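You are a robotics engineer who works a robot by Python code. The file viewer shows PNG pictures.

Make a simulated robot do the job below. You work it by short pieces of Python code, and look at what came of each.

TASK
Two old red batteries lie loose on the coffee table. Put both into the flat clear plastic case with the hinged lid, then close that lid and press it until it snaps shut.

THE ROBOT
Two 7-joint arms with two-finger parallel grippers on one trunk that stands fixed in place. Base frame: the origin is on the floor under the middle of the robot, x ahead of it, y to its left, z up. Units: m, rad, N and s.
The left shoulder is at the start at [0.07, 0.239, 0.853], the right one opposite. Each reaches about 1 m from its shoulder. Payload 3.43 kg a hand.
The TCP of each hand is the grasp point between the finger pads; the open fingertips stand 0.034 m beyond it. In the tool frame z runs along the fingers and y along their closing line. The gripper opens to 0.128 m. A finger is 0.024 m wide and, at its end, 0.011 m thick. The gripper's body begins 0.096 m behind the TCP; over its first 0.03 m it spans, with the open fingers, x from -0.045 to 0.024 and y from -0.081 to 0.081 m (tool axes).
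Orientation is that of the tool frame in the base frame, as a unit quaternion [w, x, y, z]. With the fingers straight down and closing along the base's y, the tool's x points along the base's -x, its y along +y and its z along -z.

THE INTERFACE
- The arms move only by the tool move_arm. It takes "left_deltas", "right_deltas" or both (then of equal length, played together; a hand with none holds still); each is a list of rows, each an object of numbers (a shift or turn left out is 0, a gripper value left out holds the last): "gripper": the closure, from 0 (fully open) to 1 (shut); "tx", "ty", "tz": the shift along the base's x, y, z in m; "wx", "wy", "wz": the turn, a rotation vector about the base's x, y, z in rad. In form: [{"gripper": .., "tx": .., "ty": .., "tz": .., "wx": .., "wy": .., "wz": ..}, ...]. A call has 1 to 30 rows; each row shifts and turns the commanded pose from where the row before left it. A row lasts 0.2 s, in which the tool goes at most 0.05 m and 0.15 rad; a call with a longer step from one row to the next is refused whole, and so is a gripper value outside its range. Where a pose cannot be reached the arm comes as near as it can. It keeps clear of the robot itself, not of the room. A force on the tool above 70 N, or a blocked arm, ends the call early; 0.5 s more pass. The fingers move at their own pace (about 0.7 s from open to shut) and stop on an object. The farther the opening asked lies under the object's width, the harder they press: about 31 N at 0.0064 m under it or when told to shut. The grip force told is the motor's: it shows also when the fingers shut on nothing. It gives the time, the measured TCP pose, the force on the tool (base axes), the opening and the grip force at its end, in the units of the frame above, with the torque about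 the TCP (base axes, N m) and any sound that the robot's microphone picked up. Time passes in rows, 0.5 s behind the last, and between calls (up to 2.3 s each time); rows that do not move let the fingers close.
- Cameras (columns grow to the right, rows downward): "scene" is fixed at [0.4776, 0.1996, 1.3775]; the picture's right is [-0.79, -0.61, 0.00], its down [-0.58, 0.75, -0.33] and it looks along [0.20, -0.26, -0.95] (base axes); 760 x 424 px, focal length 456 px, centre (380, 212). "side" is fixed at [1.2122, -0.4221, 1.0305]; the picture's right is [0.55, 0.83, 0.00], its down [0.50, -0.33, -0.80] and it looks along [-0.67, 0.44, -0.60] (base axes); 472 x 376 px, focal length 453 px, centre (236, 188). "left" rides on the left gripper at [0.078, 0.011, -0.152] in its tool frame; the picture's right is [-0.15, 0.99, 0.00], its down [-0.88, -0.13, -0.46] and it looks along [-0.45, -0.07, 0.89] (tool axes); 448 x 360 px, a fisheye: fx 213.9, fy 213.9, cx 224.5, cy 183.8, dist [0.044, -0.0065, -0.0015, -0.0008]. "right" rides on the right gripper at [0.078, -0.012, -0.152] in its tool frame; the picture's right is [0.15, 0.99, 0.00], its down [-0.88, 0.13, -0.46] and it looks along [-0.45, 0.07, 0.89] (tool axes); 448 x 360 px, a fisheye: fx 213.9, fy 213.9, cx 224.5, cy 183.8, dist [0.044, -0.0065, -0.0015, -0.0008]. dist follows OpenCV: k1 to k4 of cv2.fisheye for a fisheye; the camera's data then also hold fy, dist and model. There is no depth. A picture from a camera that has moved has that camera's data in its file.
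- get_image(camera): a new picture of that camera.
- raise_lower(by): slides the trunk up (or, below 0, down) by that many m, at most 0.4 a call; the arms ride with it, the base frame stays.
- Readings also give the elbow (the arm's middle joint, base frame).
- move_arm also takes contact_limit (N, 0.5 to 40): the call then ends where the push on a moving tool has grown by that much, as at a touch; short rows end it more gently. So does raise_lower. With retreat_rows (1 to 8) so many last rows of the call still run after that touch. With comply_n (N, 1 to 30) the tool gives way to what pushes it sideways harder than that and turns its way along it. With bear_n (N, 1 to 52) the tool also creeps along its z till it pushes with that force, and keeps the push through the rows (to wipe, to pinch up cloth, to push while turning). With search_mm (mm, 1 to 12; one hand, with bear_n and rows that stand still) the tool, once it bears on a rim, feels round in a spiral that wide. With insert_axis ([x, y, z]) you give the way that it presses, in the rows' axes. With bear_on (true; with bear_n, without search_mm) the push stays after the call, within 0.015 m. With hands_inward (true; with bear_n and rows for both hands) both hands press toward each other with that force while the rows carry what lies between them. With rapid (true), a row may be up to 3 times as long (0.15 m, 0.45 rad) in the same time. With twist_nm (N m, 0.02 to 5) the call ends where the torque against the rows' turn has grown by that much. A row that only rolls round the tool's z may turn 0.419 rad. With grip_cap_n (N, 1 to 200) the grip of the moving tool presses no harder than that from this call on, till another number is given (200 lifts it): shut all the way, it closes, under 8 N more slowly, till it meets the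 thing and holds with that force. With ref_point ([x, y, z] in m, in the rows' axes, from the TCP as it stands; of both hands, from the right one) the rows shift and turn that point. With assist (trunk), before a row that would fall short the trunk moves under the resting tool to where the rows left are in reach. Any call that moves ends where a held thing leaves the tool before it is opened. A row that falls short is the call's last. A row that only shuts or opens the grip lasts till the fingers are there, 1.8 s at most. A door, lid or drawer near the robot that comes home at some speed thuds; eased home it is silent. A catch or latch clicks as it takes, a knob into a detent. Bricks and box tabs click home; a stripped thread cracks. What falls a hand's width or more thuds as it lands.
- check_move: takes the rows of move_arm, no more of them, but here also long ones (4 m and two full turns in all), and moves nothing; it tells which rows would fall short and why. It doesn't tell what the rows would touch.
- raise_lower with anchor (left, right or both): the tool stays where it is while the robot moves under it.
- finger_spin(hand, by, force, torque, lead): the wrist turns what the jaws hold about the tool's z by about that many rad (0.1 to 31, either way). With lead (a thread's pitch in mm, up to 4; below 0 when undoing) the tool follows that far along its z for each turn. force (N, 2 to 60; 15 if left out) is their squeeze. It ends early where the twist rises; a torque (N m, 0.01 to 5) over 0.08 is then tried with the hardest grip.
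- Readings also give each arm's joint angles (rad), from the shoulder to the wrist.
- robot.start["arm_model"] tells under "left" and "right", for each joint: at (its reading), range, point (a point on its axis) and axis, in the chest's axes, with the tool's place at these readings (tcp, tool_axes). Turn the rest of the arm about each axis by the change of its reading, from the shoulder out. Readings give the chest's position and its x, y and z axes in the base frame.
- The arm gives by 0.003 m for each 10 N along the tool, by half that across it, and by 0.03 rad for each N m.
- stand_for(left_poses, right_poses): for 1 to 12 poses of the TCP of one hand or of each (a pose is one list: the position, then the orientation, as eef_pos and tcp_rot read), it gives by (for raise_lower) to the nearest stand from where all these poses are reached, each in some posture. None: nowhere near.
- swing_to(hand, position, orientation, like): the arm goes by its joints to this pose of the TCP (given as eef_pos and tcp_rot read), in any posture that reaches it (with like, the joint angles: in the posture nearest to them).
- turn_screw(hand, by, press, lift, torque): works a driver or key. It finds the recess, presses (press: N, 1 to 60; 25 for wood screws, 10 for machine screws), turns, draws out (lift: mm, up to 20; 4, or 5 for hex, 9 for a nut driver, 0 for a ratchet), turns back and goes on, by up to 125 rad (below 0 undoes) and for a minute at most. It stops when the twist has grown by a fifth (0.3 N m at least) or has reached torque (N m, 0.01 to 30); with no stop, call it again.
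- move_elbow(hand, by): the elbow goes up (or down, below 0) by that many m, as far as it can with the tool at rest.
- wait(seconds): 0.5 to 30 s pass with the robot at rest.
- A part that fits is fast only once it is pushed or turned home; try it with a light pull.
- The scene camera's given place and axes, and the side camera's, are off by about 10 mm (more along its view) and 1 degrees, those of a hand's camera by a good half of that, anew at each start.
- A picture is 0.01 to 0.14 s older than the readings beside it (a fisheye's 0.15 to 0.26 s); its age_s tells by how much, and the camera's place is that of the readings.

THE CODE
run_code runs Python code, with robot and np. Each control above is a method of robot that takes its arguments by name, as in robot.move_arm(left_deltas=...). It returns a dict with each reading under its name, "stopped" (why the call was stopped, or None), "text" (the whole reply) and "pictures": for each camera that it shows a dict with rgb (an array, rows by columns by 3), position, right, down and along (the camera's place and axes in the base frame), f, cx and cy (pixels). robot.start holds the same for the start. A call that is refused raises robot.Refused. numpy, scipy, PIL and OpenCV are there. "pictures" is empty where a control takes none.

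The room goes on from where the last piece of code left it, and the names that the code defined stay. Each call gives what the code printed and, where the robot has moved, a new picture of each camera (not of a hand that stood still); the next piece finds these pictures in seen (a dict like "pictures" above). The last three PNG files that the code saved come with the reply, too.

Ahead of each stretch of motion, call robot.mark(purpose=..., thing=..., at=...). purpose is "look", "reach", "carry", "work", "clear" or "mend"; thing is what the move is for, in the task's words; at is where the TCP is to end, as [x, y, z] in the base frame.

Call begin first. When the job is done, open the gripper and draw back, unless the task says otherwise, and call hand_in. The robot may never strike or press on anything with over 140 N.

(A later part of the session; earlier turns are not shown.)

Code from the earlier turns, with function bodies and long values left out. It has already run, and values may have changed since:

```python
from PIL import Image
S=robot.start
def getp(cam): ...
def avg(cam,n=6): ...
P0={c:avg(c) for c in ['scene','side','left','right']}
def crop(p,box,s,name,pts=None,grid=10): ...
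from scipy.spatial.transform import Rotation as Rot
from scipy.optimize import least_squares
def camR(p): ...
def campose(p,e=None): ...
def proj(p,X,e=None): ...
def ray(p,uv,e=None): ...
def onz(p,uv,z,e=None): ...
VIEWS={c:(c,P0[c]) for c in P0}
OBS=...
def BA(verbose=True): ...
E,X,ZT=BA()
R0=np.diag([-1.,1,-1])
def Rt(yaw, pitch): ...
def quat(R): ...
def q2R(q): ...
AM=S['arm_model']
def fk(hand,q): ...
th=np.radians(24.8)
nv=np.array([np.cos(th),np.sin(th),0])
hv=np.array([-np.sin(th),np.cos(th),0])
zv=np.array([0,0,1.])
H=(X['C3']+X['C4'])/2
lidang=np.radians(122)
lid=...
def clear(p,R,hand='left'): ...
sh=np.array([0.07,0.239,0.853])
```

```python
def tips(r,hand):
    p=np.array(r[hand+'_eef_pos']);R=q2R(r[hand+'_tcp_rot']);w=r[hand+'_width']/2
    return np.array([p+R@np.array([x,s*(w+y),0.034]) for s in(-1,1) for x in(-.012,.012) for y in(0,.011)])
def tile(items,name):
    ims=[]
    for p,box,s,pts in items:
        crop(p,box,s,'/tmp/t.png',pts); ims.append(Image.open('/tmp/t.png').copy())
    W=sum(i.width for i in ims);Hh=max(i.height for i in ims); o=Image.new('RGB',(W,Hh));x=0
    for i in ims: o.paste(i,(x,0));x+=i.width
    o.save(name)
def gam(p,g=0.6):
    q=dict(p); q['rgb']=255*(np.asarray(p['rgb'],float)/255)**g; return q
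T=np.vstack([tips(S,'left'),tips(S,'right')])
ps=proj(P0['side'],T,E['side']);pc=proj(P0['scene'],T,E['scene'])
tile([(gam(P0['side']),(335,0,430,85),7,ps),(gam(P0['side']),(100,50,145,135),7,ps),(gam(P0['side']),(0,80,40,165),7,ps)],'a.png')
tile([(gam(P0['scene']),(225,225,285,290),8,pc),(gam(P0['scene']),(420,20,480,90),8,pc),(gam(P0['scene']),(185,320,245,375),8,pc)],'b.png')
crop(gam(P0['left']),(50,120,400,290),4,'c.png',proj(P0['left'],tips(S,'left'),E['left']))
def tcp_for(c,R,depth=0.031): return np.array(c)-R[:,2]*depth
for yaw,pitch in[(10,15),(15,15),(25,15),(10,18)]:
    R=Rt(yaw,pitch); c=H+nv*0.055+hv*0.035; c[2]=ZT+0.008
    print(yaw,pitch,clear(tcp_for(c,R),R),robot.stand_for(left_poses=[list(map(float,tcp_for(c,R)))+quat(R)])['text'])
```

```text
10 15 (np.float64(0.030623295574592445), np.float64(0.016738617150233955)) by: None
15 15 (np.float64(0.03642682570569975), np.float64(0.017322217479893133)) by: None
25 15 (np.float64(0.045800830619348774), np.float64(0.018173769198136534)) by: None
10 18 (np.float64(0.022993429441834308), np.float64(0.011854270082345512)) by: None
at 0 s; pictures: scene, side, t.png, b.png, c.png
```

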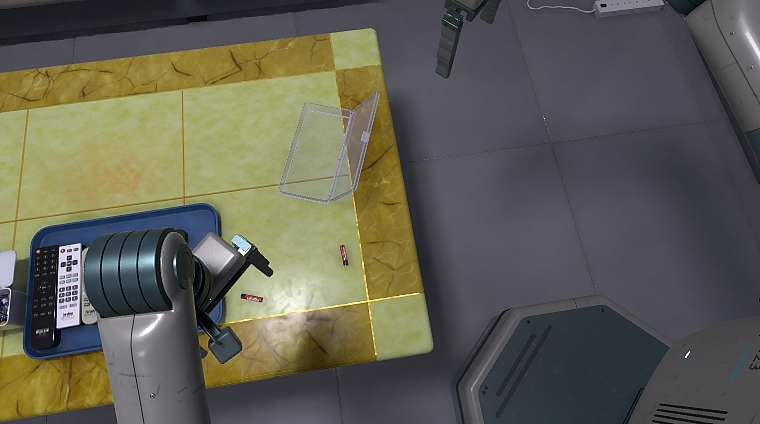

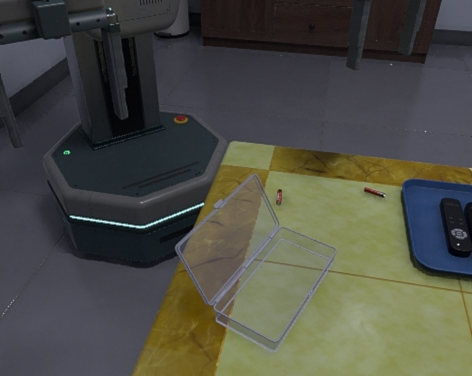

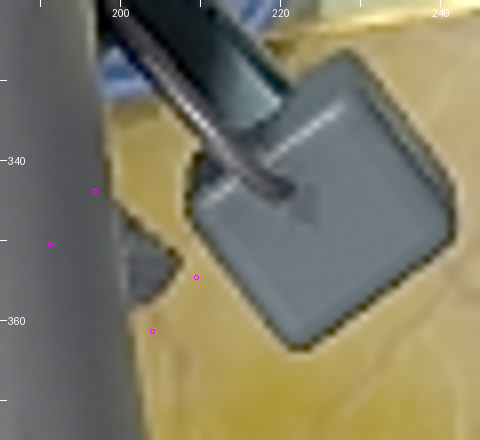

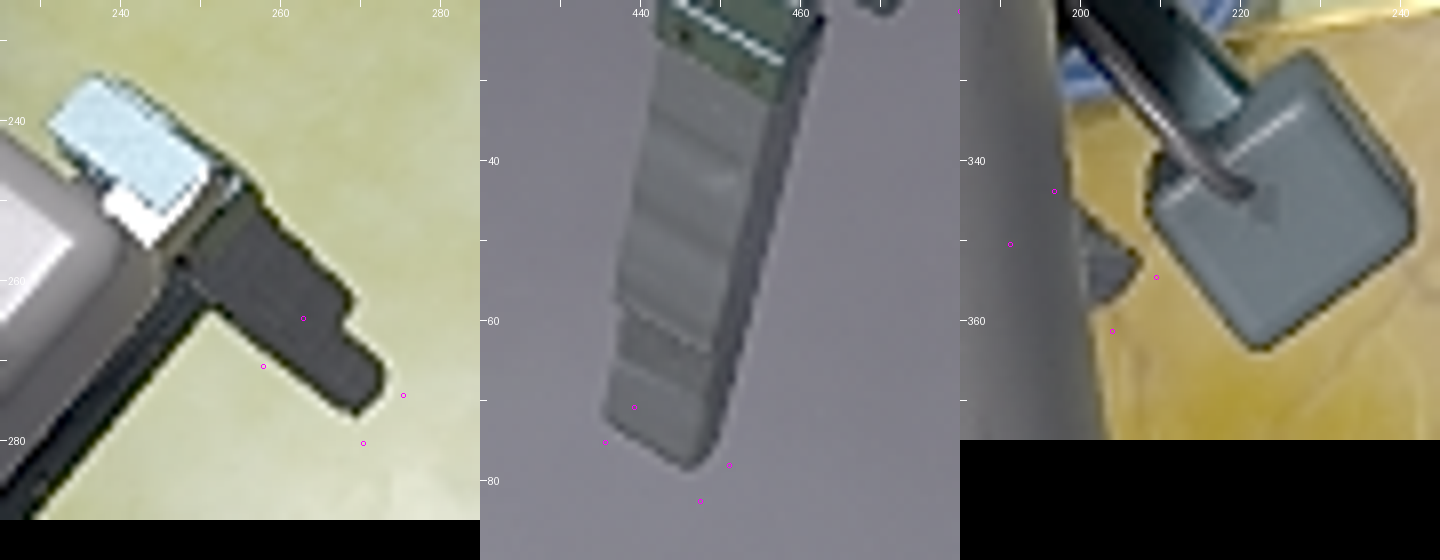

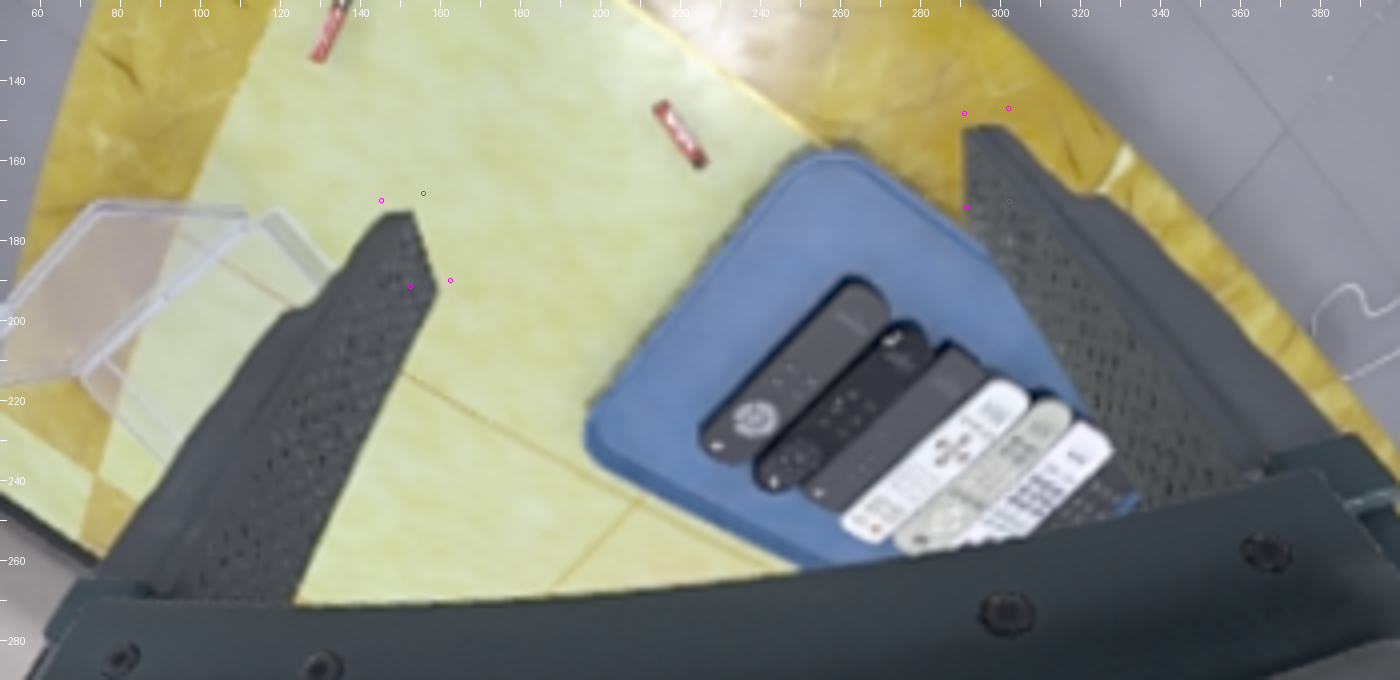

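```python
def row(dp,dr,g=None):
    d=dict(tx=float(dp[0]),ty=float(dp[1]),tz=float(dp[2]),wx=float(dr[0]),wy=float(dr[1]),wz=float(dr[2]))
    if g is not None: d['gripper']=float(np.clip(g,0,1))
    return d
def rows_from(p0,Ra,poses):
    out=[]
    for q in poses:
        p,R=q[0],q[1]; g=q[2] if len(q)>2 else None
        out.append(row(np.array(p)-p0,Rot.from_matrix(R@Ra.T).as_rotvec(),g)); p0=np.array(p);Ra=R
    return out
def cur(r,hand): return np.array(r[hand+'_eef_pos']),q2R(r[hand+'_tcp_rot'])
for hand in['left','right']:
  sh=np.array([0.07,0.239 if hand=='left' else -0.239,0.853])
  for h,yaw,pitch in[(.035,10,15),(.075,10,15),(.075,25,15),(.075,10,20),(.075,-20,15),(.075,-20,20),(.075,-41,20),(.035,-41,25),(.035,10,20),(.035,25,20)]:
    R=Rt(yaw,pitch); c=H+nv*0.055+hv*h; c[2]=ZT+0.008; p=tcp_for(c,R)
    w=p-R[:,2]*0.236
    r=robot.check_move(**{hand+'_deltas':rows_from(*cur(S,hand),[(p+[0,0,.1],R),(p,R)])})
    print(hand,h,yaw,pitch,'%.3f %.3f'%(np.linalg.norm(w-sh),np.linalg.norm((w-sh)[:2])),robot.stand_for(**{hand+'_poses':[list(map(float,p))+quat(R)]})['text'],'|',r['text'])
tile([(gam(P0['side']),(335,0,430,85),7,ps),(gam(P0['side']),(100,50,145,135),7,ps),(gam(P0['side']),(0,80,40,165),7,ps)],'a.png')
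```

```text
left 0.035 10 15 0.765 0.753 by: None | every row is in reach
left 0.075 10 15 0.736 0.723 by: -0.1 | every row is in reach
left 0.075 25 15 0.747 0.735 by: None | every row is in reach
left 0.075 10 20 0.719 0.705 by: -0.1 | every row is in reach
left 0.075 -20 15 0.726 0.714 by: -0.1 | every row is in reach
left 0.075 -20 20 0.706 0.692 by: -0.1 | every row is in reach
left 0.075 -41 20 0.713 0.699 by: -0.1 | every row is in reach
left 0.035 -41 25 0.722 0.706 by: -0.1 | every row is in reach
left 0.035 10 20 0.748 0.735 by: None | every row is in reach
left 0.035 25 20 0.764 0.751 by: None | every row is in reach
right 0.035 10 15 0.722 0.709 by: -0.1 | every row is in reach
right 0.075 10 15 0.716 0.703 by: -0.1 | every row is in reach
right 0.075 25 15 0.716 0.703 by: -0.1 | every row is in reach
right 0.075 10 20 0.695 0.681 by: -0.1 | every row is in reach
right 0.075 -20 15 0.730 0.717 by: -0.1 | every row is in reach
right 0.075 -20 20 0.714 0.700 by: -0.1 | every row is in reach
right 0.075 -41 20 0.740 0.727 by: -0.1 | every row is in reach
right 0.035 -41 25 0.734 0.719 by: -0.1 | every row is in reach
right 0.035 10 20 0.702 0.687 by: -0.1 | every row is in reach
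right 0.035 25 20 0.703 0.689 by: -0.1 | every row is in reach
at 0 s; pictures: scene, side, t.png, a.png
```

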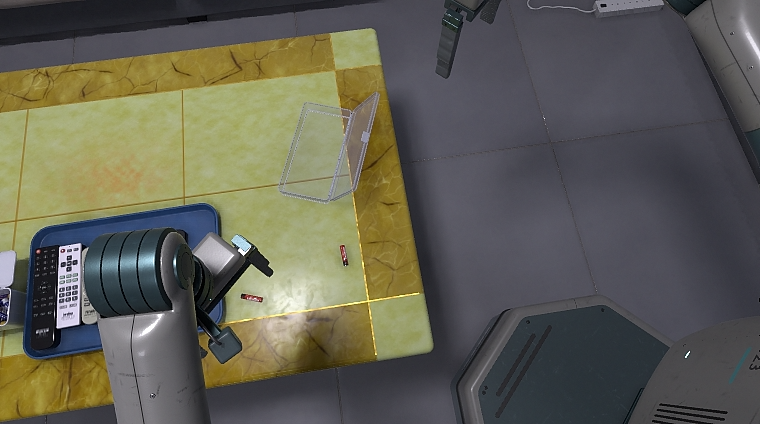

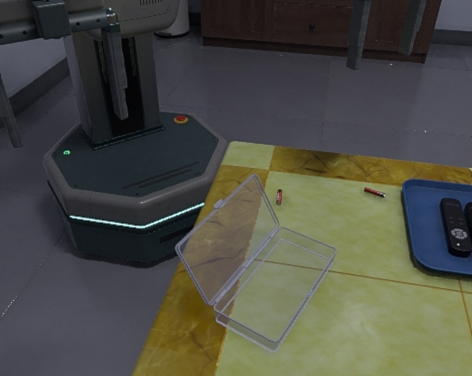

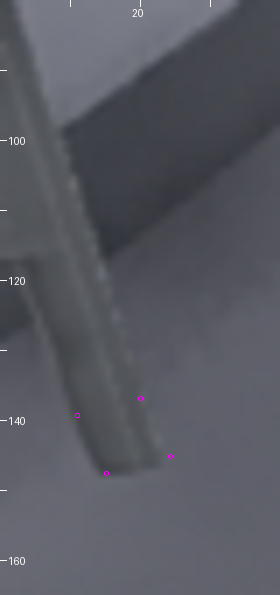

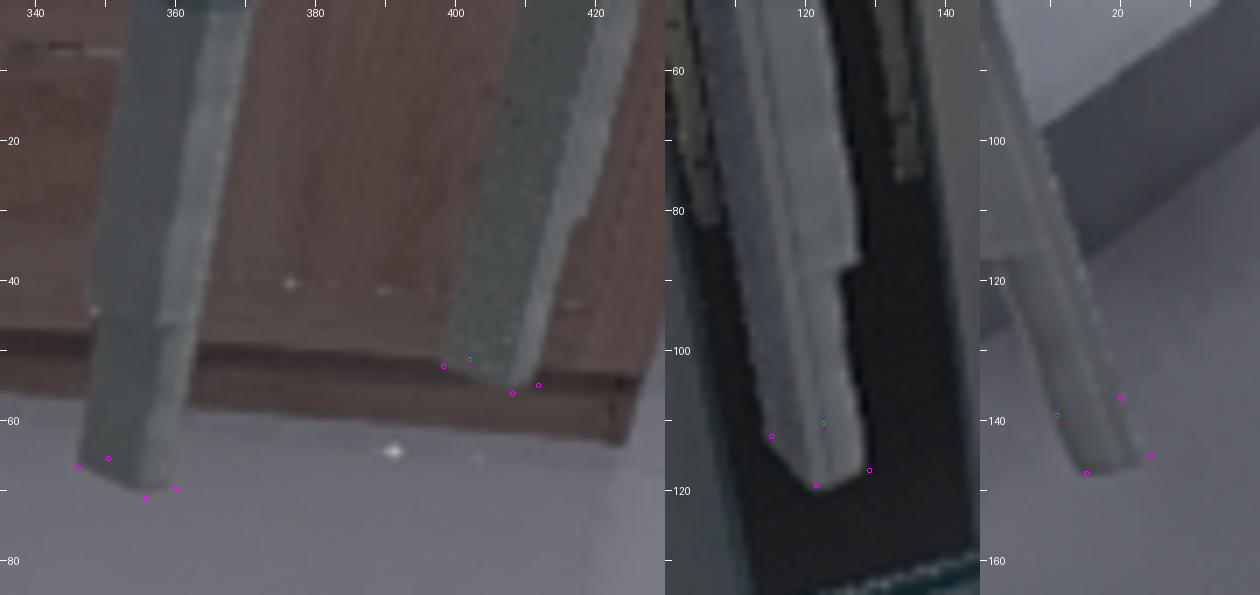

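```python
def tp(r,hand,x,s,y=0,z=0.034):
    p,R=cur(r,hand); return p+R@np.array([x*.012,s*(r[hand+'_width']/2+y*.011),z])
KN=[('left',tp(S,'left',1,-1),(153,172.3)),('left',tp(S,'left',-1,-1),(159.5,193)),('left',tp(S,'left',1,1),(290.5,151.7)),('left',tp(S,'left',-1,1),(291,174)),
('right',tp(S,'right',1,1),(289,167)),('right',tp(S,'right',-1,1),(283.5,187)),('right',tp(S,'right',1,-1),(157.5,148)),('right',tp(S,'right',-1,-1),(157.5,170)),
('scene',tp(S,'left',1,-1),(269.3,277.3)),('scene',tp(S,'left',1,-1,1),(274,271.3)),('scene',tp(S,'left',1,1),(207.7,352.7)),('scene',tp(S,'right',-1,1,1),(435.2,72)),('scene',tp(S,'right',1,1,1),(446.8,79.3)),
('side',tp(S,'left',1,-1,1),(346,66)),('side',tp(S,'left',-1,-1,1),(355.5,70.3)),('side',tp(S,'left',1,1),(398.5,51.5)),('side',tp(S,'left',-1,1),(408,55.5)),
('side',tp(S,'right',-1,1),(121.3,120.3)),('side',tp(S,'right',-1,1,1),(129,118)),('side',tp(S,'right',-1,-1),(23.3,146.3)),('side',tp(S,'right',-1,-1,1),(14.5,148.3))]
def BA(verbose=True):
    cams=['scene','side','left','right']; names=list(OBS)
    def tri(n):
        A=np.zeros((3,3));b=np.zeros(3)
        for v,uv in OBS[n].items():
            t,d=ray(VIEWS[v][1],uv); M=np.eye(3)-np.outer(d,d); A+=M;b+=M@t
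        return np.linalg.solve(A,b)
    x0=np.concatenate([np.zeros(24),[0.45]]+[tri(n) for n in names])
    def res(x):
        E={c:x[6*i:6*i+6] for i,c in enumerate(cams)}; zt=x[24]; r=[]
        for c in cams:
            s=1 if c in('scene','side') else 0.55
            r+=list(E[c][:3]/(np.array([.006,.006,.01])*s))+list(E[c][3:]/(0.011*s))
        for v,Xk,uv in KN:
            c,p=VIEWS[v]; r+=list((proj(p,Xk,E[c])[0]-uv)/1.1)
        for i,n in enumerate(names):
            X=x[25+3*i:28+3*i]
            for v,uv in OBS[n].items():
                c,p=VIEWS[v]; r+=list((proj(p,X,E[c])[0]-uv)/(0.5 if n[0] in 'TAB' else 0.9))
            if n[0]=='T': r.append((X[2]-zt)/0.0003)
            if n[0] in 'AB': r.append((X[2]-zt-0.0053)/0.0005)
        return np.array(r)
    s=least_squares(res,x0,x_scale=0.01); x=s.x
    cov=np.linalg.inv(s.jac.T@s.jac); sd=np.sqrt(np.diag(cov))
    E={c:x[6*i:6*i+6] for i,c in enumerate(cams)}; X={n:x[25+3*i:28+3*i] for i,n in enumerate(names)}
    if verbose:
        print('cost',s.cost,len(s.fun)-len(x),'table z',x[24],sd[24])
        for c in cams: print(c,E[c])
        for i,n in enumerate(names): print(n,X[n],sd[25+3*i:28+3*i])
    return E,X,x[24]
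E,X,ZT=BA()
H=(X['C3']+X['C4'])/2
A=(X['Ak']+X['Ar'])/2;B=(X['Bk']+X['Br'])/2
RA=Rt(-41,12);RP=Rt(18,12)
c=H+nv*0.055+hv*0.035; c[2]=ZT+0.008
pa=tcp_for(A,RA);pp=tcp_for(c,RP)
RL=Rt(20,28)
pl=[(pa+[0,0,.06],RA),(pa,RA),(pa+[0,0,.14],RA),(pp+[0,0,.12],RP),(pp,RP),(pp+[0,0,.15],RP),(H-nv*.1+zv*.17,RL),(H-nv*.1+zv*.1,RL),(H+zv*.13,RL),(H+nv*.08+zv*.04,RL)]
print(robot.check_move(right_deltas=rows_from(*cur(S,'right'),pl))['text'])
```

```text
cost 24.09843357984915 100 table z 0.44956263310986094 0.0012166745435438654
scene [ 0.0098  0.0066  0.0018 -0.0037  0.0153  0.0151]
side [ 0.0037  0.0005  0.002  -0.0035 -0.0037 -0.0126]
left [ 0.0016 -0.0033  0.0063  0.0042  0.0013  0.009 ]
right [ 0.0028 -0.0003 -0.0024 -0.0038 -0.0026 -0.0036]
T1 [0.5537 0.1052 0.4496] [0.0011 0.0009 0.0012]
T2 [ 0.9442 -0.2851  0.4496] [0.0018 0.0014 0.0013]
T3 [1.0049 0.1646 0.4495] [0.0013 0.0013 0.0012]
T4 [ 0.7514 -0.0907  0.4495] [0.0011 0.0009 0.0012]
Ak [0.6322 0.075  0.4549] [0.001  0.0009 0.0013]
Ar [0.6655 0.0461 0.455 ] [0.001  0.0009 0.0013]
Bk [0.7623 0.2478 0.4549] [0.0011 0.0011 0.0013]
Br [0.7238 0.2289 0.4548] [0.001  0.001  0.0013]
C1 [ 0.9331 -0.1637  0.4777] [0.0016 0.0014 0.0022]
C2 [0.8407 0.038  0.477 ] [0.0016 0.0016 0.0023]
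C3 [ 0.7415 -0.008   0.4767] [0.0017 0.0015 0.0023]
C4 [ 0.8346 -0.2079  0.4791] [0.0018 0.0014 0.0024]
L1 [ 0.6877 -0.0339  0.5717] [0.0011 0.0011 0.0015]
L2 [ 0.7782 -0.2332  0.5729] [0.0015 0.0013 0.0017]
tab [ 0.7351 -0.1335  0.5793] [0.0014 0.0013 0.0016]
every row is in reach
at 0 s; pictures: scene, side
```

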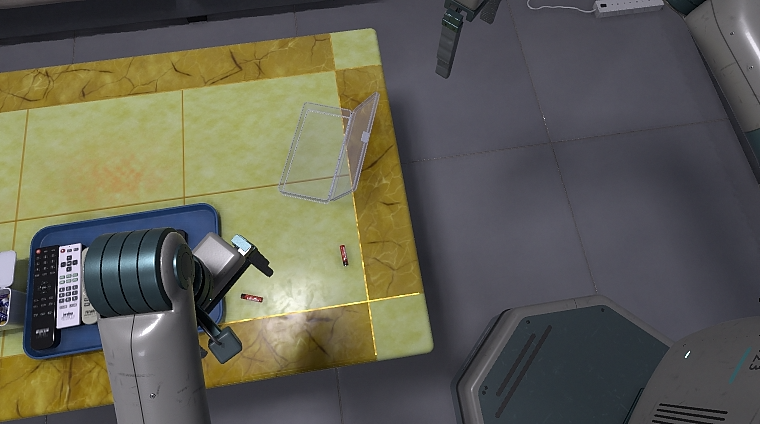

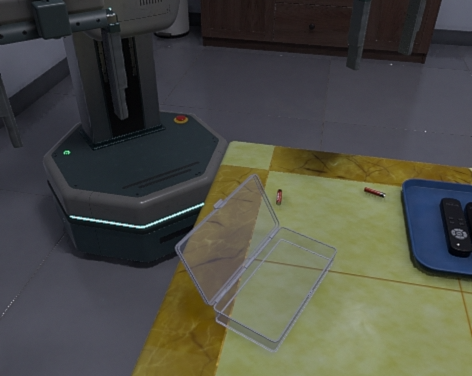

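```python
from scipy.interpolate import BSpline
def gval(w): return 1-w/0.128
def tcp_tip(tip,R): return np.array(tip,float)-R[:,2]*0.034
def tip_of(r,hand):
    p,R=cur(r,hand); return p+R[:,2]*0.034
def ease(t): return t*t*(3-2*t)
def curve(p0,Ra,ctrl,Rb,n,g0=None,g1=None,rs=(0,1),gs=(0,1)):
    C=np.array([p0]+list(ctrl),float); k=min(2,len(C)-1)
    kn=np.concatenate([np.zeros(k),np.linspace(0,1,len(C)-k+1),np.ones(k)])
    Q=BSpline(kn,C,k)(np.linspace(0,1,400)); s=np.concatenate([[0],np.cumsum(np.linalg.norm(np.diff(Q,axis=0),axis=1))]); s/=s[-1]
    rv=Rot.from_matrix(Rb@Ra.T).as_rotvec(); out=[]
    for i in range(1,n+1):
        t=i/n; u=ease(t); p=np.array([np.interp(u,s,Q[:,j]) for j in range(3)])
        ur=ease(np.clip((t-rs[0])/(rs[1]-rs[0]),0,1)); R=Rot.from_rotvec(rv*ur).as_matrix()@Ra
        g=None if g1 is None or t<=gs[0] else g0+(g1-g0)*np.clip((t-gs[0])/(gs[1]-gs[0]),0,1)
        out.append((p,R,g))
    return out
def show(r,hands=('left','right')):
    print('t',r['time'],'stopped',r['stopped'])
    for h in hands:
        print(h,'tip',tip_of(r,h),'F',r[h+'_ft_force'],'w',r[h+'_width'],'g',r[h+'_gripper_force'],'q',r[h+'_joint angles'],'elbow',r[h+'_elbow'])
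    for l in r['text'].split('\n'):
        if not l.startswith(('left_','right_','time','chest axes','trunk')): print('  ',l)
RB=Rt(26,14); dB=np.array([np.cos(np.radians(26)),np.sin(np.radians(26)),0])
tipB=B+dB*0.003; tipB[2]=ZT+0.004
pre=tcp_tip(tipB+zv*0.035,RB)
p,R=cur(S,'left')
pl=curve(p,R,[pre+zv*0.08,pre],RB,10,0,gval(0.036))
robot.mark(purpose='reach',thing='red battery next to the tray',at=list(map(float,tcp_tip(tipB,RB))))
r=robot.move_arm(left_deltas=rows_from(p,R,pl)); show(r,['left']); print(tipB)
PL=avg('left',4);PS=avg('side',4)
pts=np.vstack([tips(r,'left'),X['Bk'],X['Br']])
tile([(gam(PL,.8),(175,110,275,210),7,proj(PL,pts,E['left'])),(gam(PS,.8),(330,120,430,220),7,proj(PS,pts,E['side']))],'a.png')
import os; os.remove('/tmp/t.png')
```

```text
t 2.6 stopped None
left tip [0.7457 0.2406 0.4898] F [0.5, -0.3, -0.2] w 0.0359 g 0.1 q [1.318, 0.572, -1.412, 1.442, 1.117, -1.497, 1.319] elbow [0.4386, 0.4418, 0.7652]
   left joints allow a turn about the tool's z of: [4.363, -2.793]
   chest position: [0.0027, 0.0002, 0.8535]
[0.7458 0.2396 0.4536]
at 3 s; pictures: scene, left, side, a.png
```

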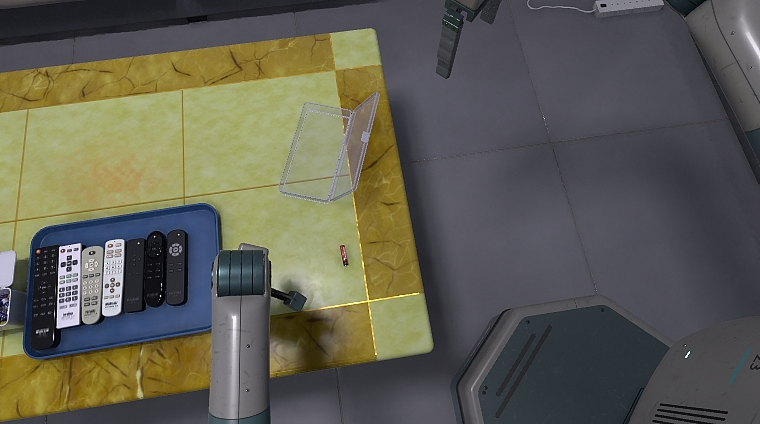

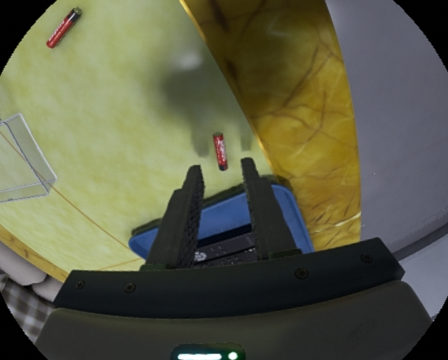

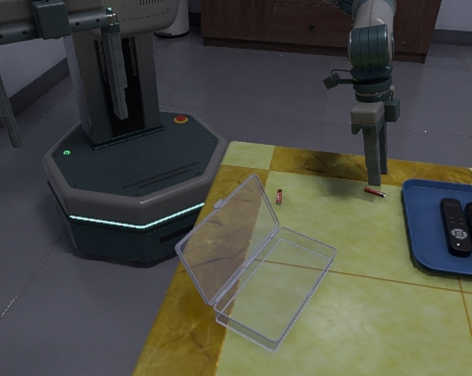

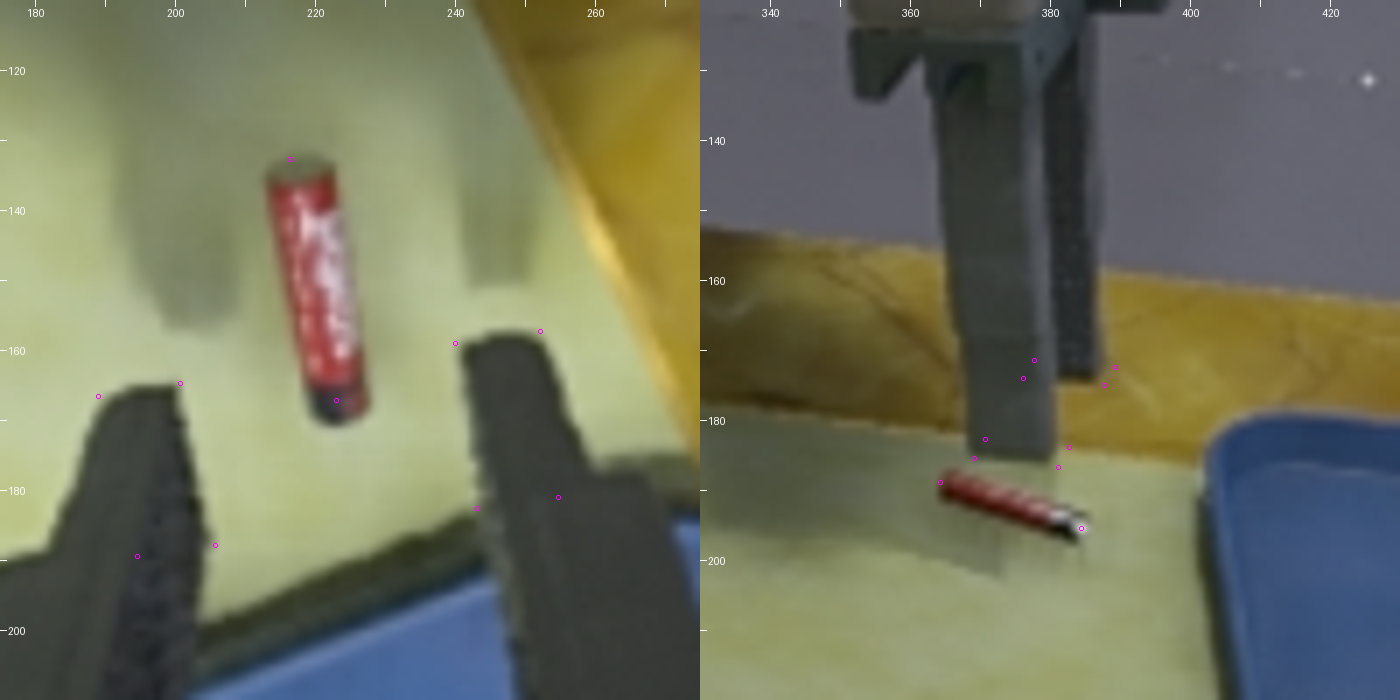

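```python
VIEWS['left1']=('left',PL)
OBS['Br']['left1']=(217.7,133.6); OBS['Bk']['left1']=(223.5,168.0)
E,X,ZT=BA(False); B=(X['Bk']+X['Br'])/2; print(ZT,B,X['Bk']-X['Br'])
tipB=B+dB*0.003; tipB[2]=ZT+0.004
p,R=cur(r,'left')
pl=curve(p,R,[tcp_tip(tipB,RB)],RB,4)
r=robot.move_arm(left_deltas=rows_from(p,R,pl),contact_limit=4); show(r,['left'])
if r['stopped'] is None:
    r=robot.move_arm(left_deltas=[dict(gripper=1.0)],grip_cap_n=20); show(r,['left'])
PL=avg('left',3);PS=avg('side',3)
def tile(items,name):
    ims=[]
    for p,box,s,pts in items:
        crop(p,box,s,name,pts); ims.append(Image.open(name).copy())
    W=sum(i.width for i in ims);Hh=max(i.height for i in ims); o=Image.new('RGB',(W,Hh));x=0
    for i in ims: o.paste(i,(x,0));x+=i.width
    o.save(name)
tile([(gam(PL,.8),(175,120,275,220),7,None),(gam(PS,.8),(330,120,430,220),7,None)],'a.png')
```

```text
0.4497870886183608 [0.7433 0.239  0.4551] [0.0387 0.0185 0.0001]
t 5.4 stopped None
left tip [0.7453 0.2398 0.4531] F [0.5, 0.3, 1.0] w 0.0359 g 0.0 q [1.279, 0.56, -1.438, 1.408, 1.091, -1.44, 1.316] elbow [0.44, 0.4393, 0.7466]
   left joints allow a turn about the tool's z of: [4.363, -2.793]
   chest position: [0.0027, 0.0002, 0.8537]
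t 6.7 stopped None
left tip [0.7439 0.2411 0.4545] F [0.0, -0.5, 1.3] w 0.0093 g 18.1 q [1.279, 0.557, -1.438, 1.401, 1.093, -1.443, 1.312] elbow [0.433, 0.4393, 0.7483]
   left joints allow a turn about the tool's z of: [4.363, -2.793]
   chest position: [0.0027, 0.0002, 0.8537]
at 7 s; pictures: scene, left, side, a.png
```

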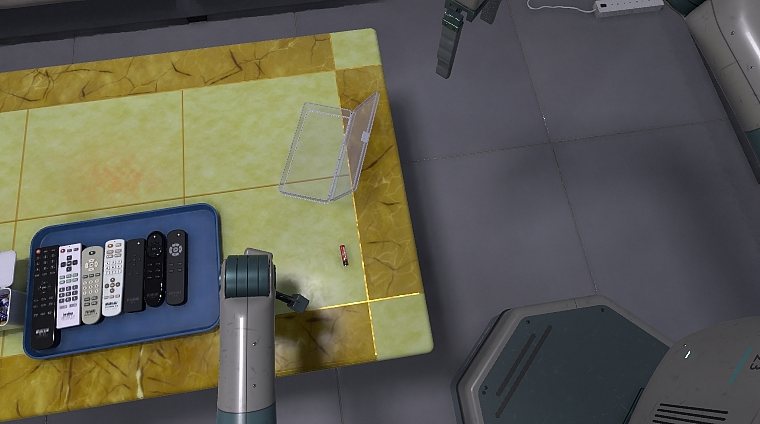

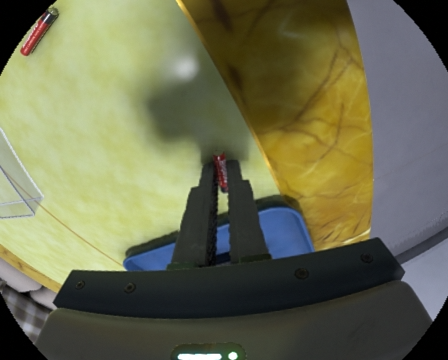

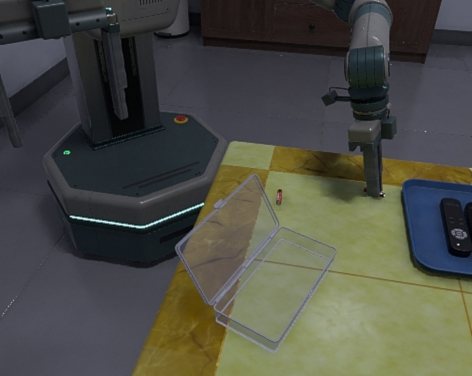

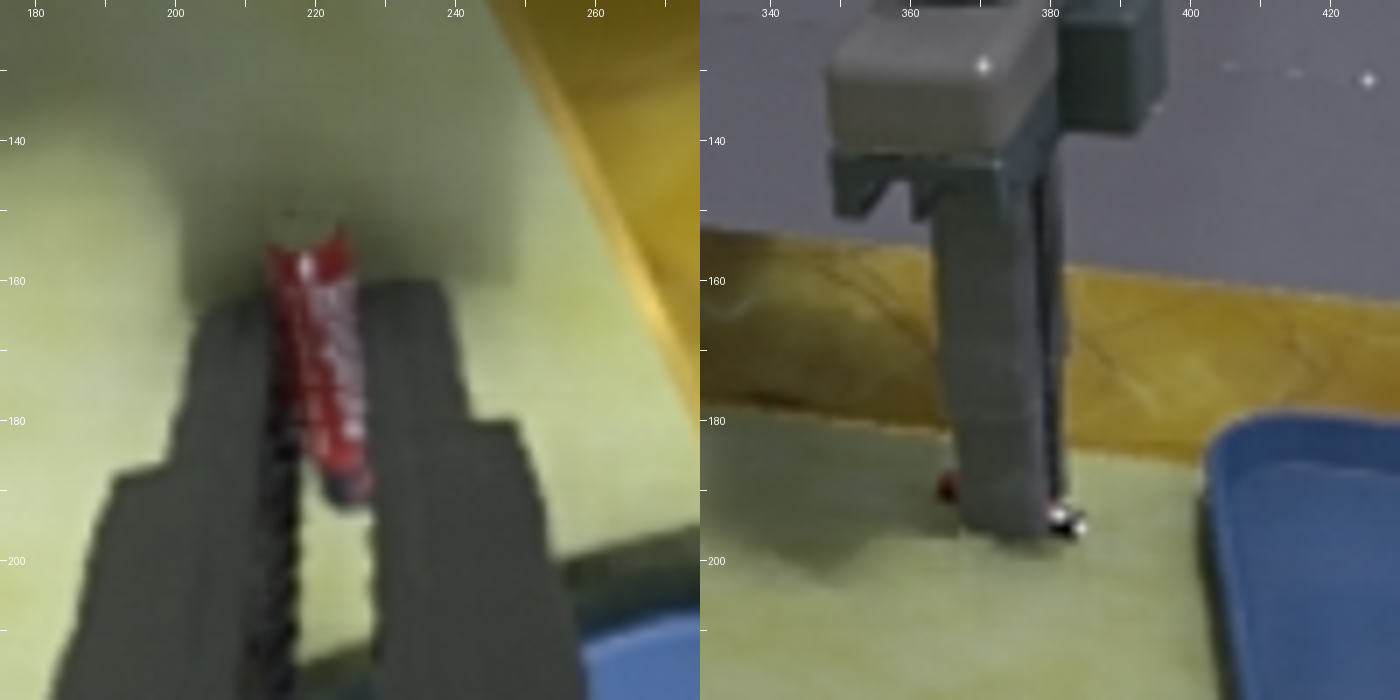

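```python
H=(X['C3']+X['C4'])/2
def cf(n,h,z): 
    q=H+nv*n+hv*h; q[2]=ZT+z; return q
RP=Rt(18,14); tipP=cf(0.055,0.068,0.0065)
p,R=cur(r,'left'); pe=tcp_tip(tipP,RP)
pl=curve(p,R,[p+zv*0.085,pe+zv*0.09,pe+zv*0.016],RP,13,rs=(0.2,0.8))
print(np.min([clear(q[0],q[1]) for q in pl]+[clear(pe,RP)],0))
for q in pl:
    t=q[0]+q[1][:,2]*.034-H; print('%.3f %.3f %.3f'%(t@nv,t@hv,t[2]),end=' | ')
ck=robot.check_move(left_deltas=rows_from(p,R,pl+[(pe,RP)]))['text']; print(ck)
if 'every row is in reach' in ck:
    robot.mark(purpose='carry',thing='first red battery into the clear case',at=list(map(float,pe)))
    r=robot.move_arm(left_deltas=rows_from(p,R,pl)); show(r,['left'])
    PL=avg('left',3);PS=avg('side',3)
    pts=np.array([X[k] for k in['C1','C2','C3','C4','L1','L2','tab']])
    crop(gam(PL,.8),(0,0,330,280),4,'a.png',proj(PL,pts,E['left']))
    crop(gam(PS,.8),(160,100,380,360),4,'b.png',proj(PS,pts,E['side']))
```

```text
[0.0367 0.0182]
0.106 0.335 -0.018 | 0.105 0.332 -0.001 | 0.104 0.322 0.022 | 0.099 0.299 0.043 | 0.093 0.265 0.057 | 0.085 0.227 0.063 | 0.078 0.186 0.065 | 0.070 0.147 0.062 | 0.063 0.112 0.054 | 0.058 0.085 0.037 | 0.056 0.072 0.016 | 0.055 0.068 0.000 | 0.055 0.068 -0.006 | every row is in reach
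t 9.9 stopped None
left tip [ 0.8121 -0.0252  0.4727] F [1.2, 0.5, -0.5] w 0.0093 g 17.9 q [1.36, -0.087, -1.433, 0.696, 1.1, -1.391, 1.117] elbow [0.488, 0.1687, 0.7684]
   left joints allow a turn about the tool's z of: [4.014, -1.92]
   chest position: [0.0054, -0.0008, 0.8525]
at 10 s; pictures: scene, left, side, a.png, b.png
```

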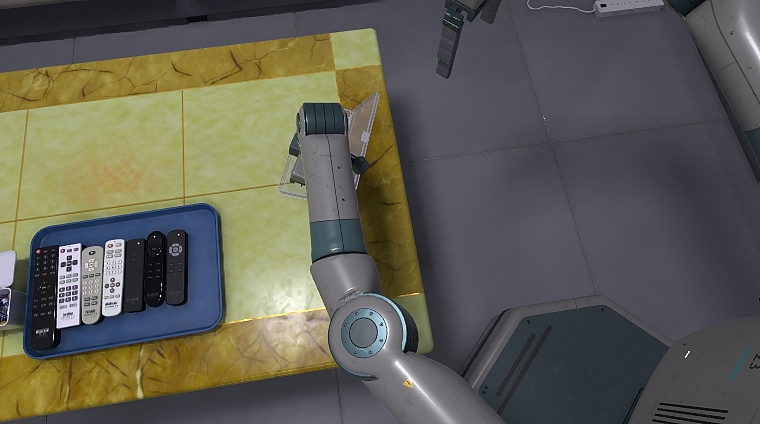

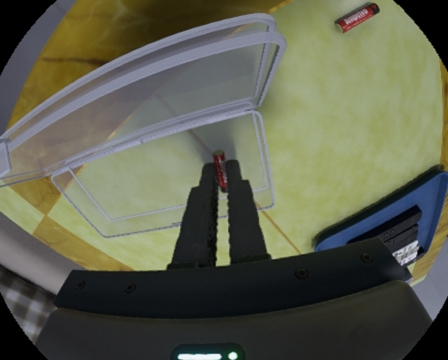

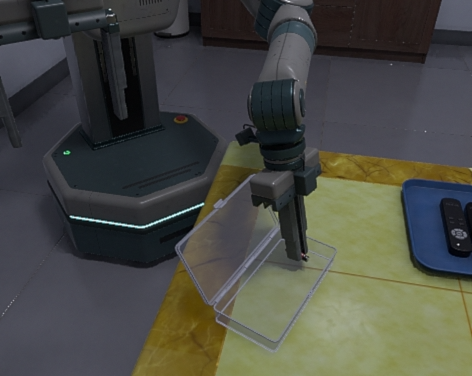

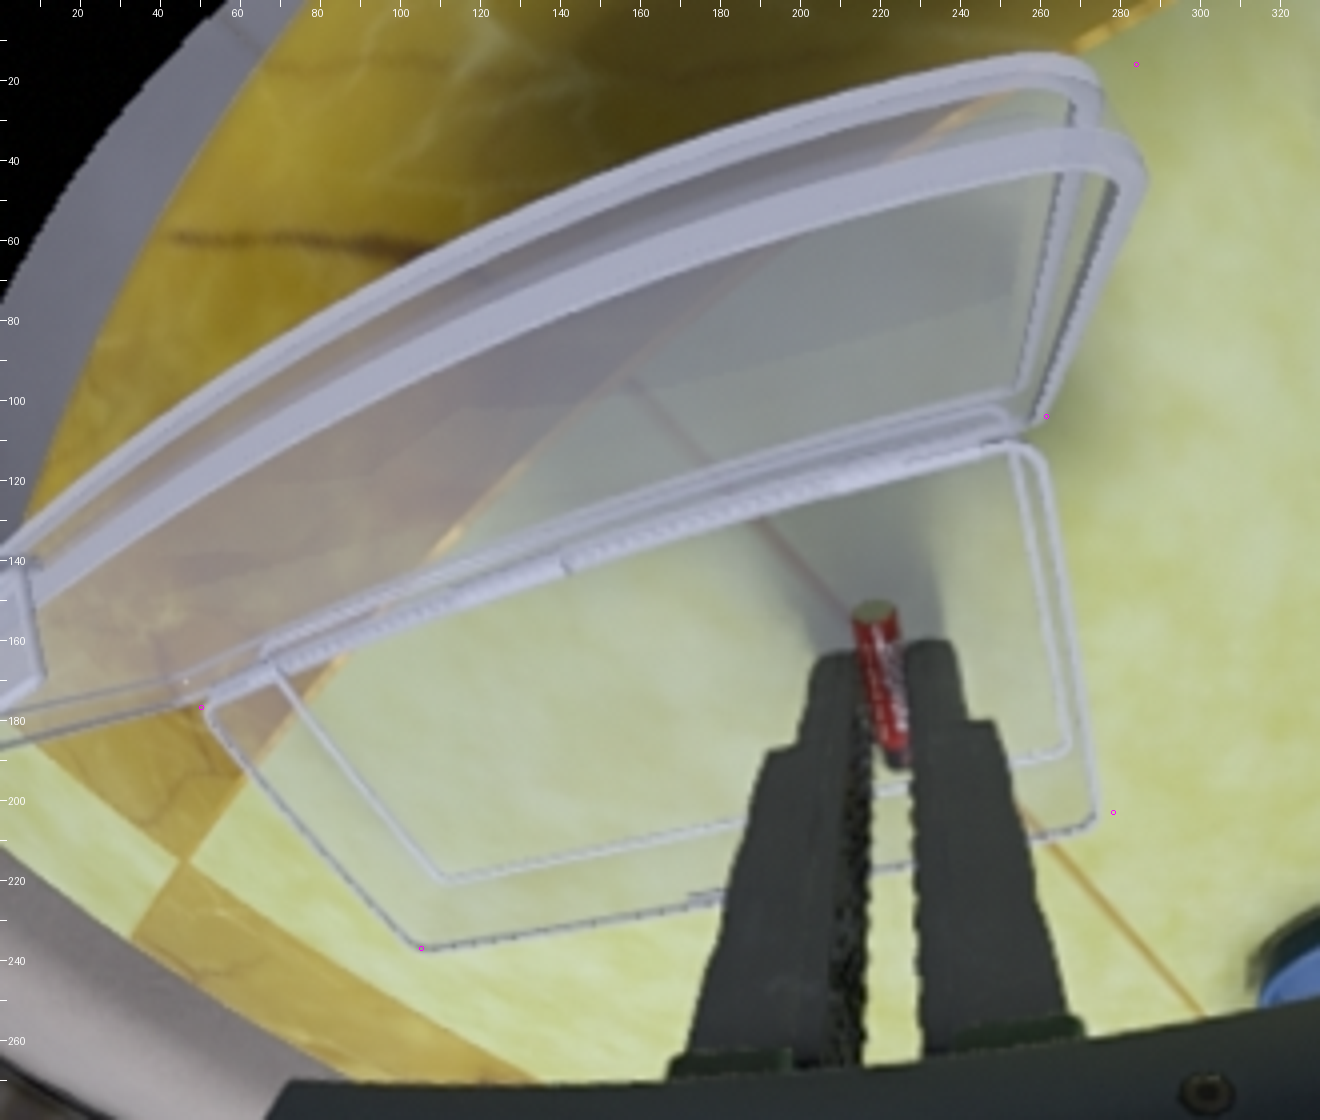

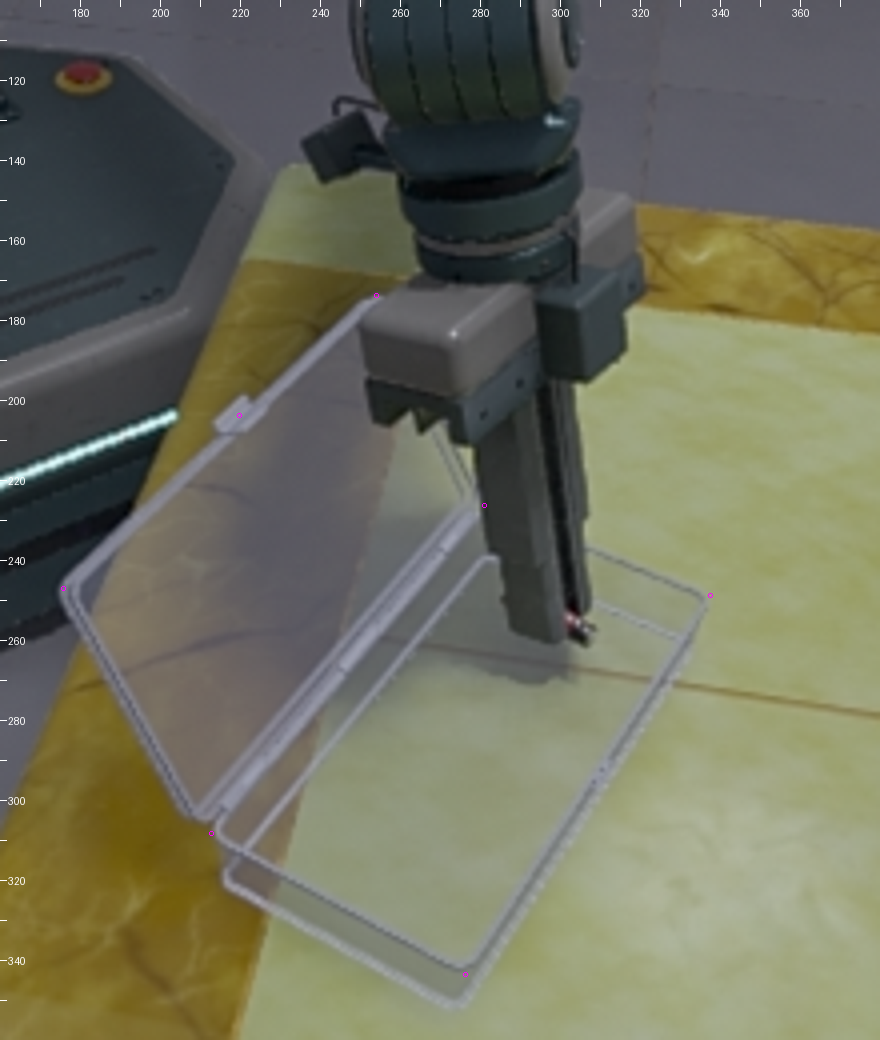

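```python
PL2=PL
p,R=cur(r,'left'); pe=tcp_tip(cf(0.055,0.068,0.006),RP)
r=robot.move_arm(left_deltas=rows_from(p,R,curve(p,R,[pe],RP,4)),contact_limit=3); show(r,['left'])
if tip_of(r,'left')[2]<ZT+0.009:
    robot.mark(purpose='clear',thing='first red battery',at=list(map(float,r['left_eef_pos'])))
    r=robot.move_arm(left_deltas=[dict(gripper=gval(0.022))]); show(r,['left'])
PL=avg('left',3);PS=avg('side',3)
tile([(gam(PL,.8),(175,120,275,220),7,None),(gam(PS,.8),(250,200,350,300),7,None)],'a.png')
```

```text
t 11.7 stopped stopped in row 4 (left hand): the force on the tool changed by as much as was asked; the commanded pose now lies on the row's line, as far along as the tool got
left tip [ 0.8102 -0.0206  0.4567] F [-0.9, -0.5, 1.8] w 0.0093 g 18.3 q [1.337, -0.082, -1.438, 0.702, 1.08, -1.375, 1.124] elbow [0.4823, 0.1722, 0.7595]
   left joints allow a turn about the tool's z of: [4.014, -1.92]
   chest position: [0.0053, -0.0008, 0.8525]
   stopped in row 4 (left hand): the force on the tool changed by as much as was asked; the commanded pose now lies on the row's line, as far along as the tool got
t 12.9 stopped None
left tip [ 0.8081 -0.0221  0.456 ] F [-1.0, 0.5, -0.7] w 0.0225 g 0.1 q [1.337, -0.082, -1.44, 0.709, 1.08, -1.379, 1.127] elbow [0.4823, 0.1722, 0.7595]
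   left joints allow a turn about the tool's z of: [4.189, -1.92]
   chest position: [0.0054, -0.0008, 0.8525]
at 13 s; pictures: scene, left, side, a.png
```

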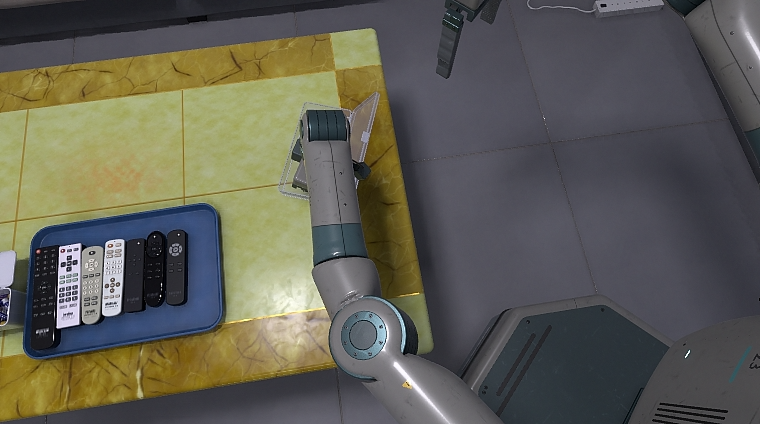

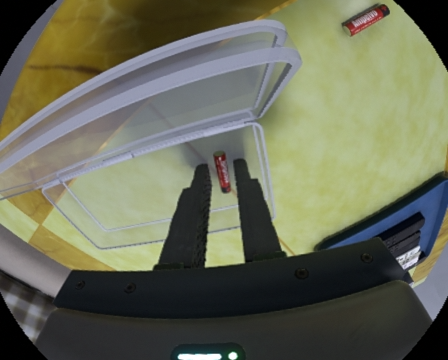

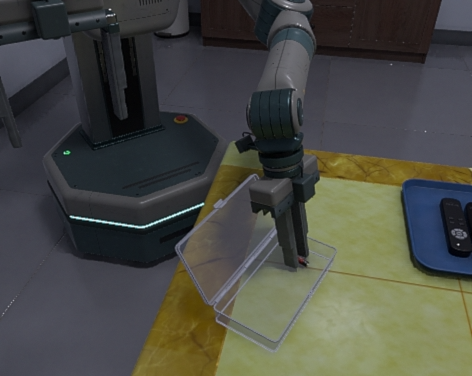

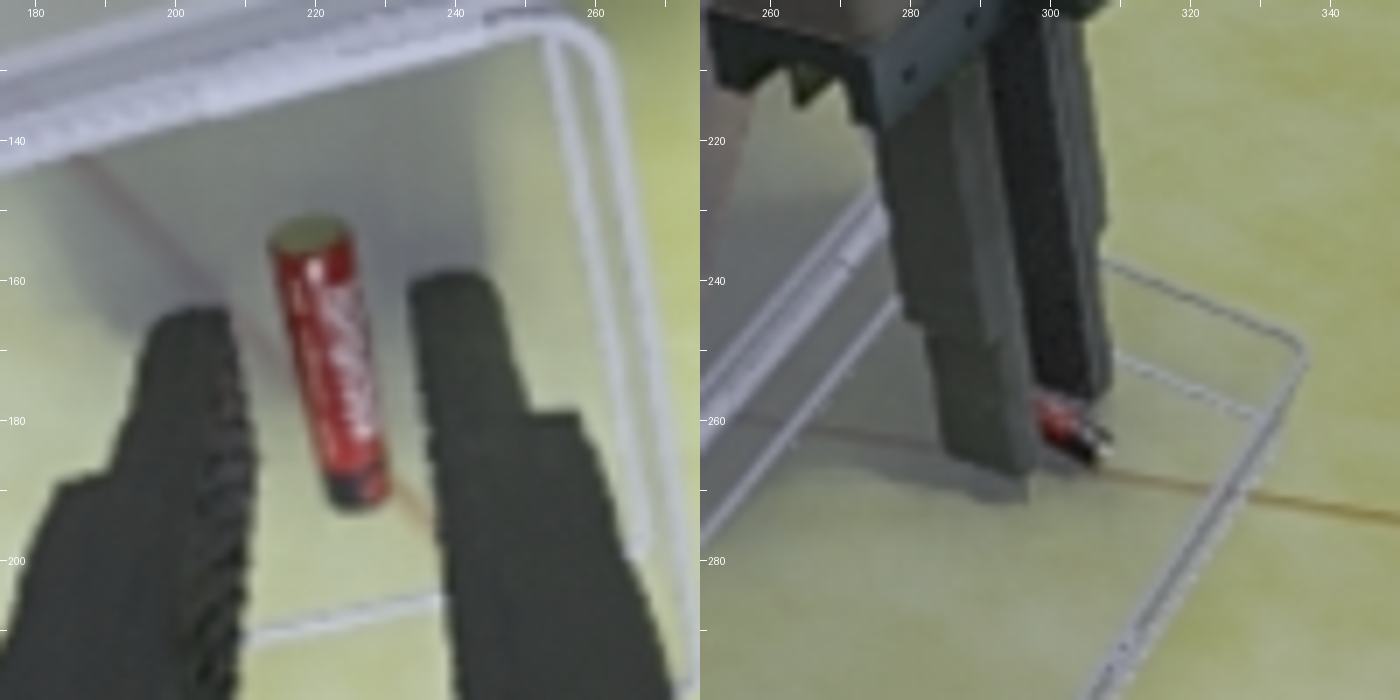

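```python
def mklid(ang,H):
    a=np.radians(ang); u=np.cos(a)*nv+np.sin(a)*zv; w=-np.sin(a)*nv+np.cos(a)*zv
    return np.array([H+hv*h+rr*u+t*w for h in np.linspace(-.11,.11,45) for rr in np.linspace(0,.112,24) for t in(0,.006)]+[H+hv*h+.114*u-.009*w for h in(-.011,0,.011)])
lid=mklid(121,H)
def fclear(p,R):
    L=(lid-p)@R; lo=np.array([-.014,-.04,-.1]);hi=np.array([.014,.04,.034])
    return np.linalg.norm(np.maximum(0,np.maximum(lo-L,L-hi)),axis=1).min()
A=(X['Ak']+X['Ar'])/2; dA=X['Ar']-X['Ak']; dA[2]=0; dA/=np.linalg.norm(dA); yawA=np.degrees(np.arctan2(dA[1],dA[0]))
RA=Rt(yawA,12); tipA=A+dA*0.003; tipA[2]=ZT+0.0035
pL,RLc=cur(r,'left'); pR,RRc=cur(r,'right')
restL=np.array([0.73,0.34,0.64])
plL=curve(pL,RLc,[pL+zv*0.10,restL+[0.03,-0.15,0],restL],Rt(10,14),14,gval(0.022),0.0,gs=(0.4,0.9))
preA=tcp_tip(tipA+zv*0.035,RA)
plR=[(pR,RRc)]*4+curve(pR,RRc,[np.array([0.635,preA[1],0.72]),preA],RA,16,0,gval(0.036),rs=(0,0.85))
plL=plL+[plL[-1][:2]]*(len(plR)-len(plL))
print(np.min([clear(q[0],q[1]) for q in plL],0),np.min([clear(q[0],q[1],'right') for q in plR]+[clear(tcp_tip(tipA,RA),RA,'right')],0),min(fclear(q[0],q[1]) for q in plR))
print([round(float(np.linalg.norm(a[0]-b[0])),2) for a,b in zip(plL,plR)])
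rl=rows_from(pL,RLc,plL); rr=rows_from(pR,RRc,plR)
print(max(np.linalg.norm([d['tx'],d['ty'],d['tz']]) for d in rl+rr))
ck=robot.check_move(left_deltas=rl,right_deltas=rr)['text']; print(ck)
```

```text
[0.0398 0.0284] [0.0721 0.1873] 0.058654289683158244
[0.42, 0.41, 0.4, 0.4, 0.4, 0.42, 0.43, 0.44, 0.44, 0.44, 0.43, 0.41, 0.38, 0.35, 0.32, 0.31, 0.3, 0.31, 0.31, 0.31]
0.047493157212550846
every row is in reach
at 13 s; pictures: scene, side
```

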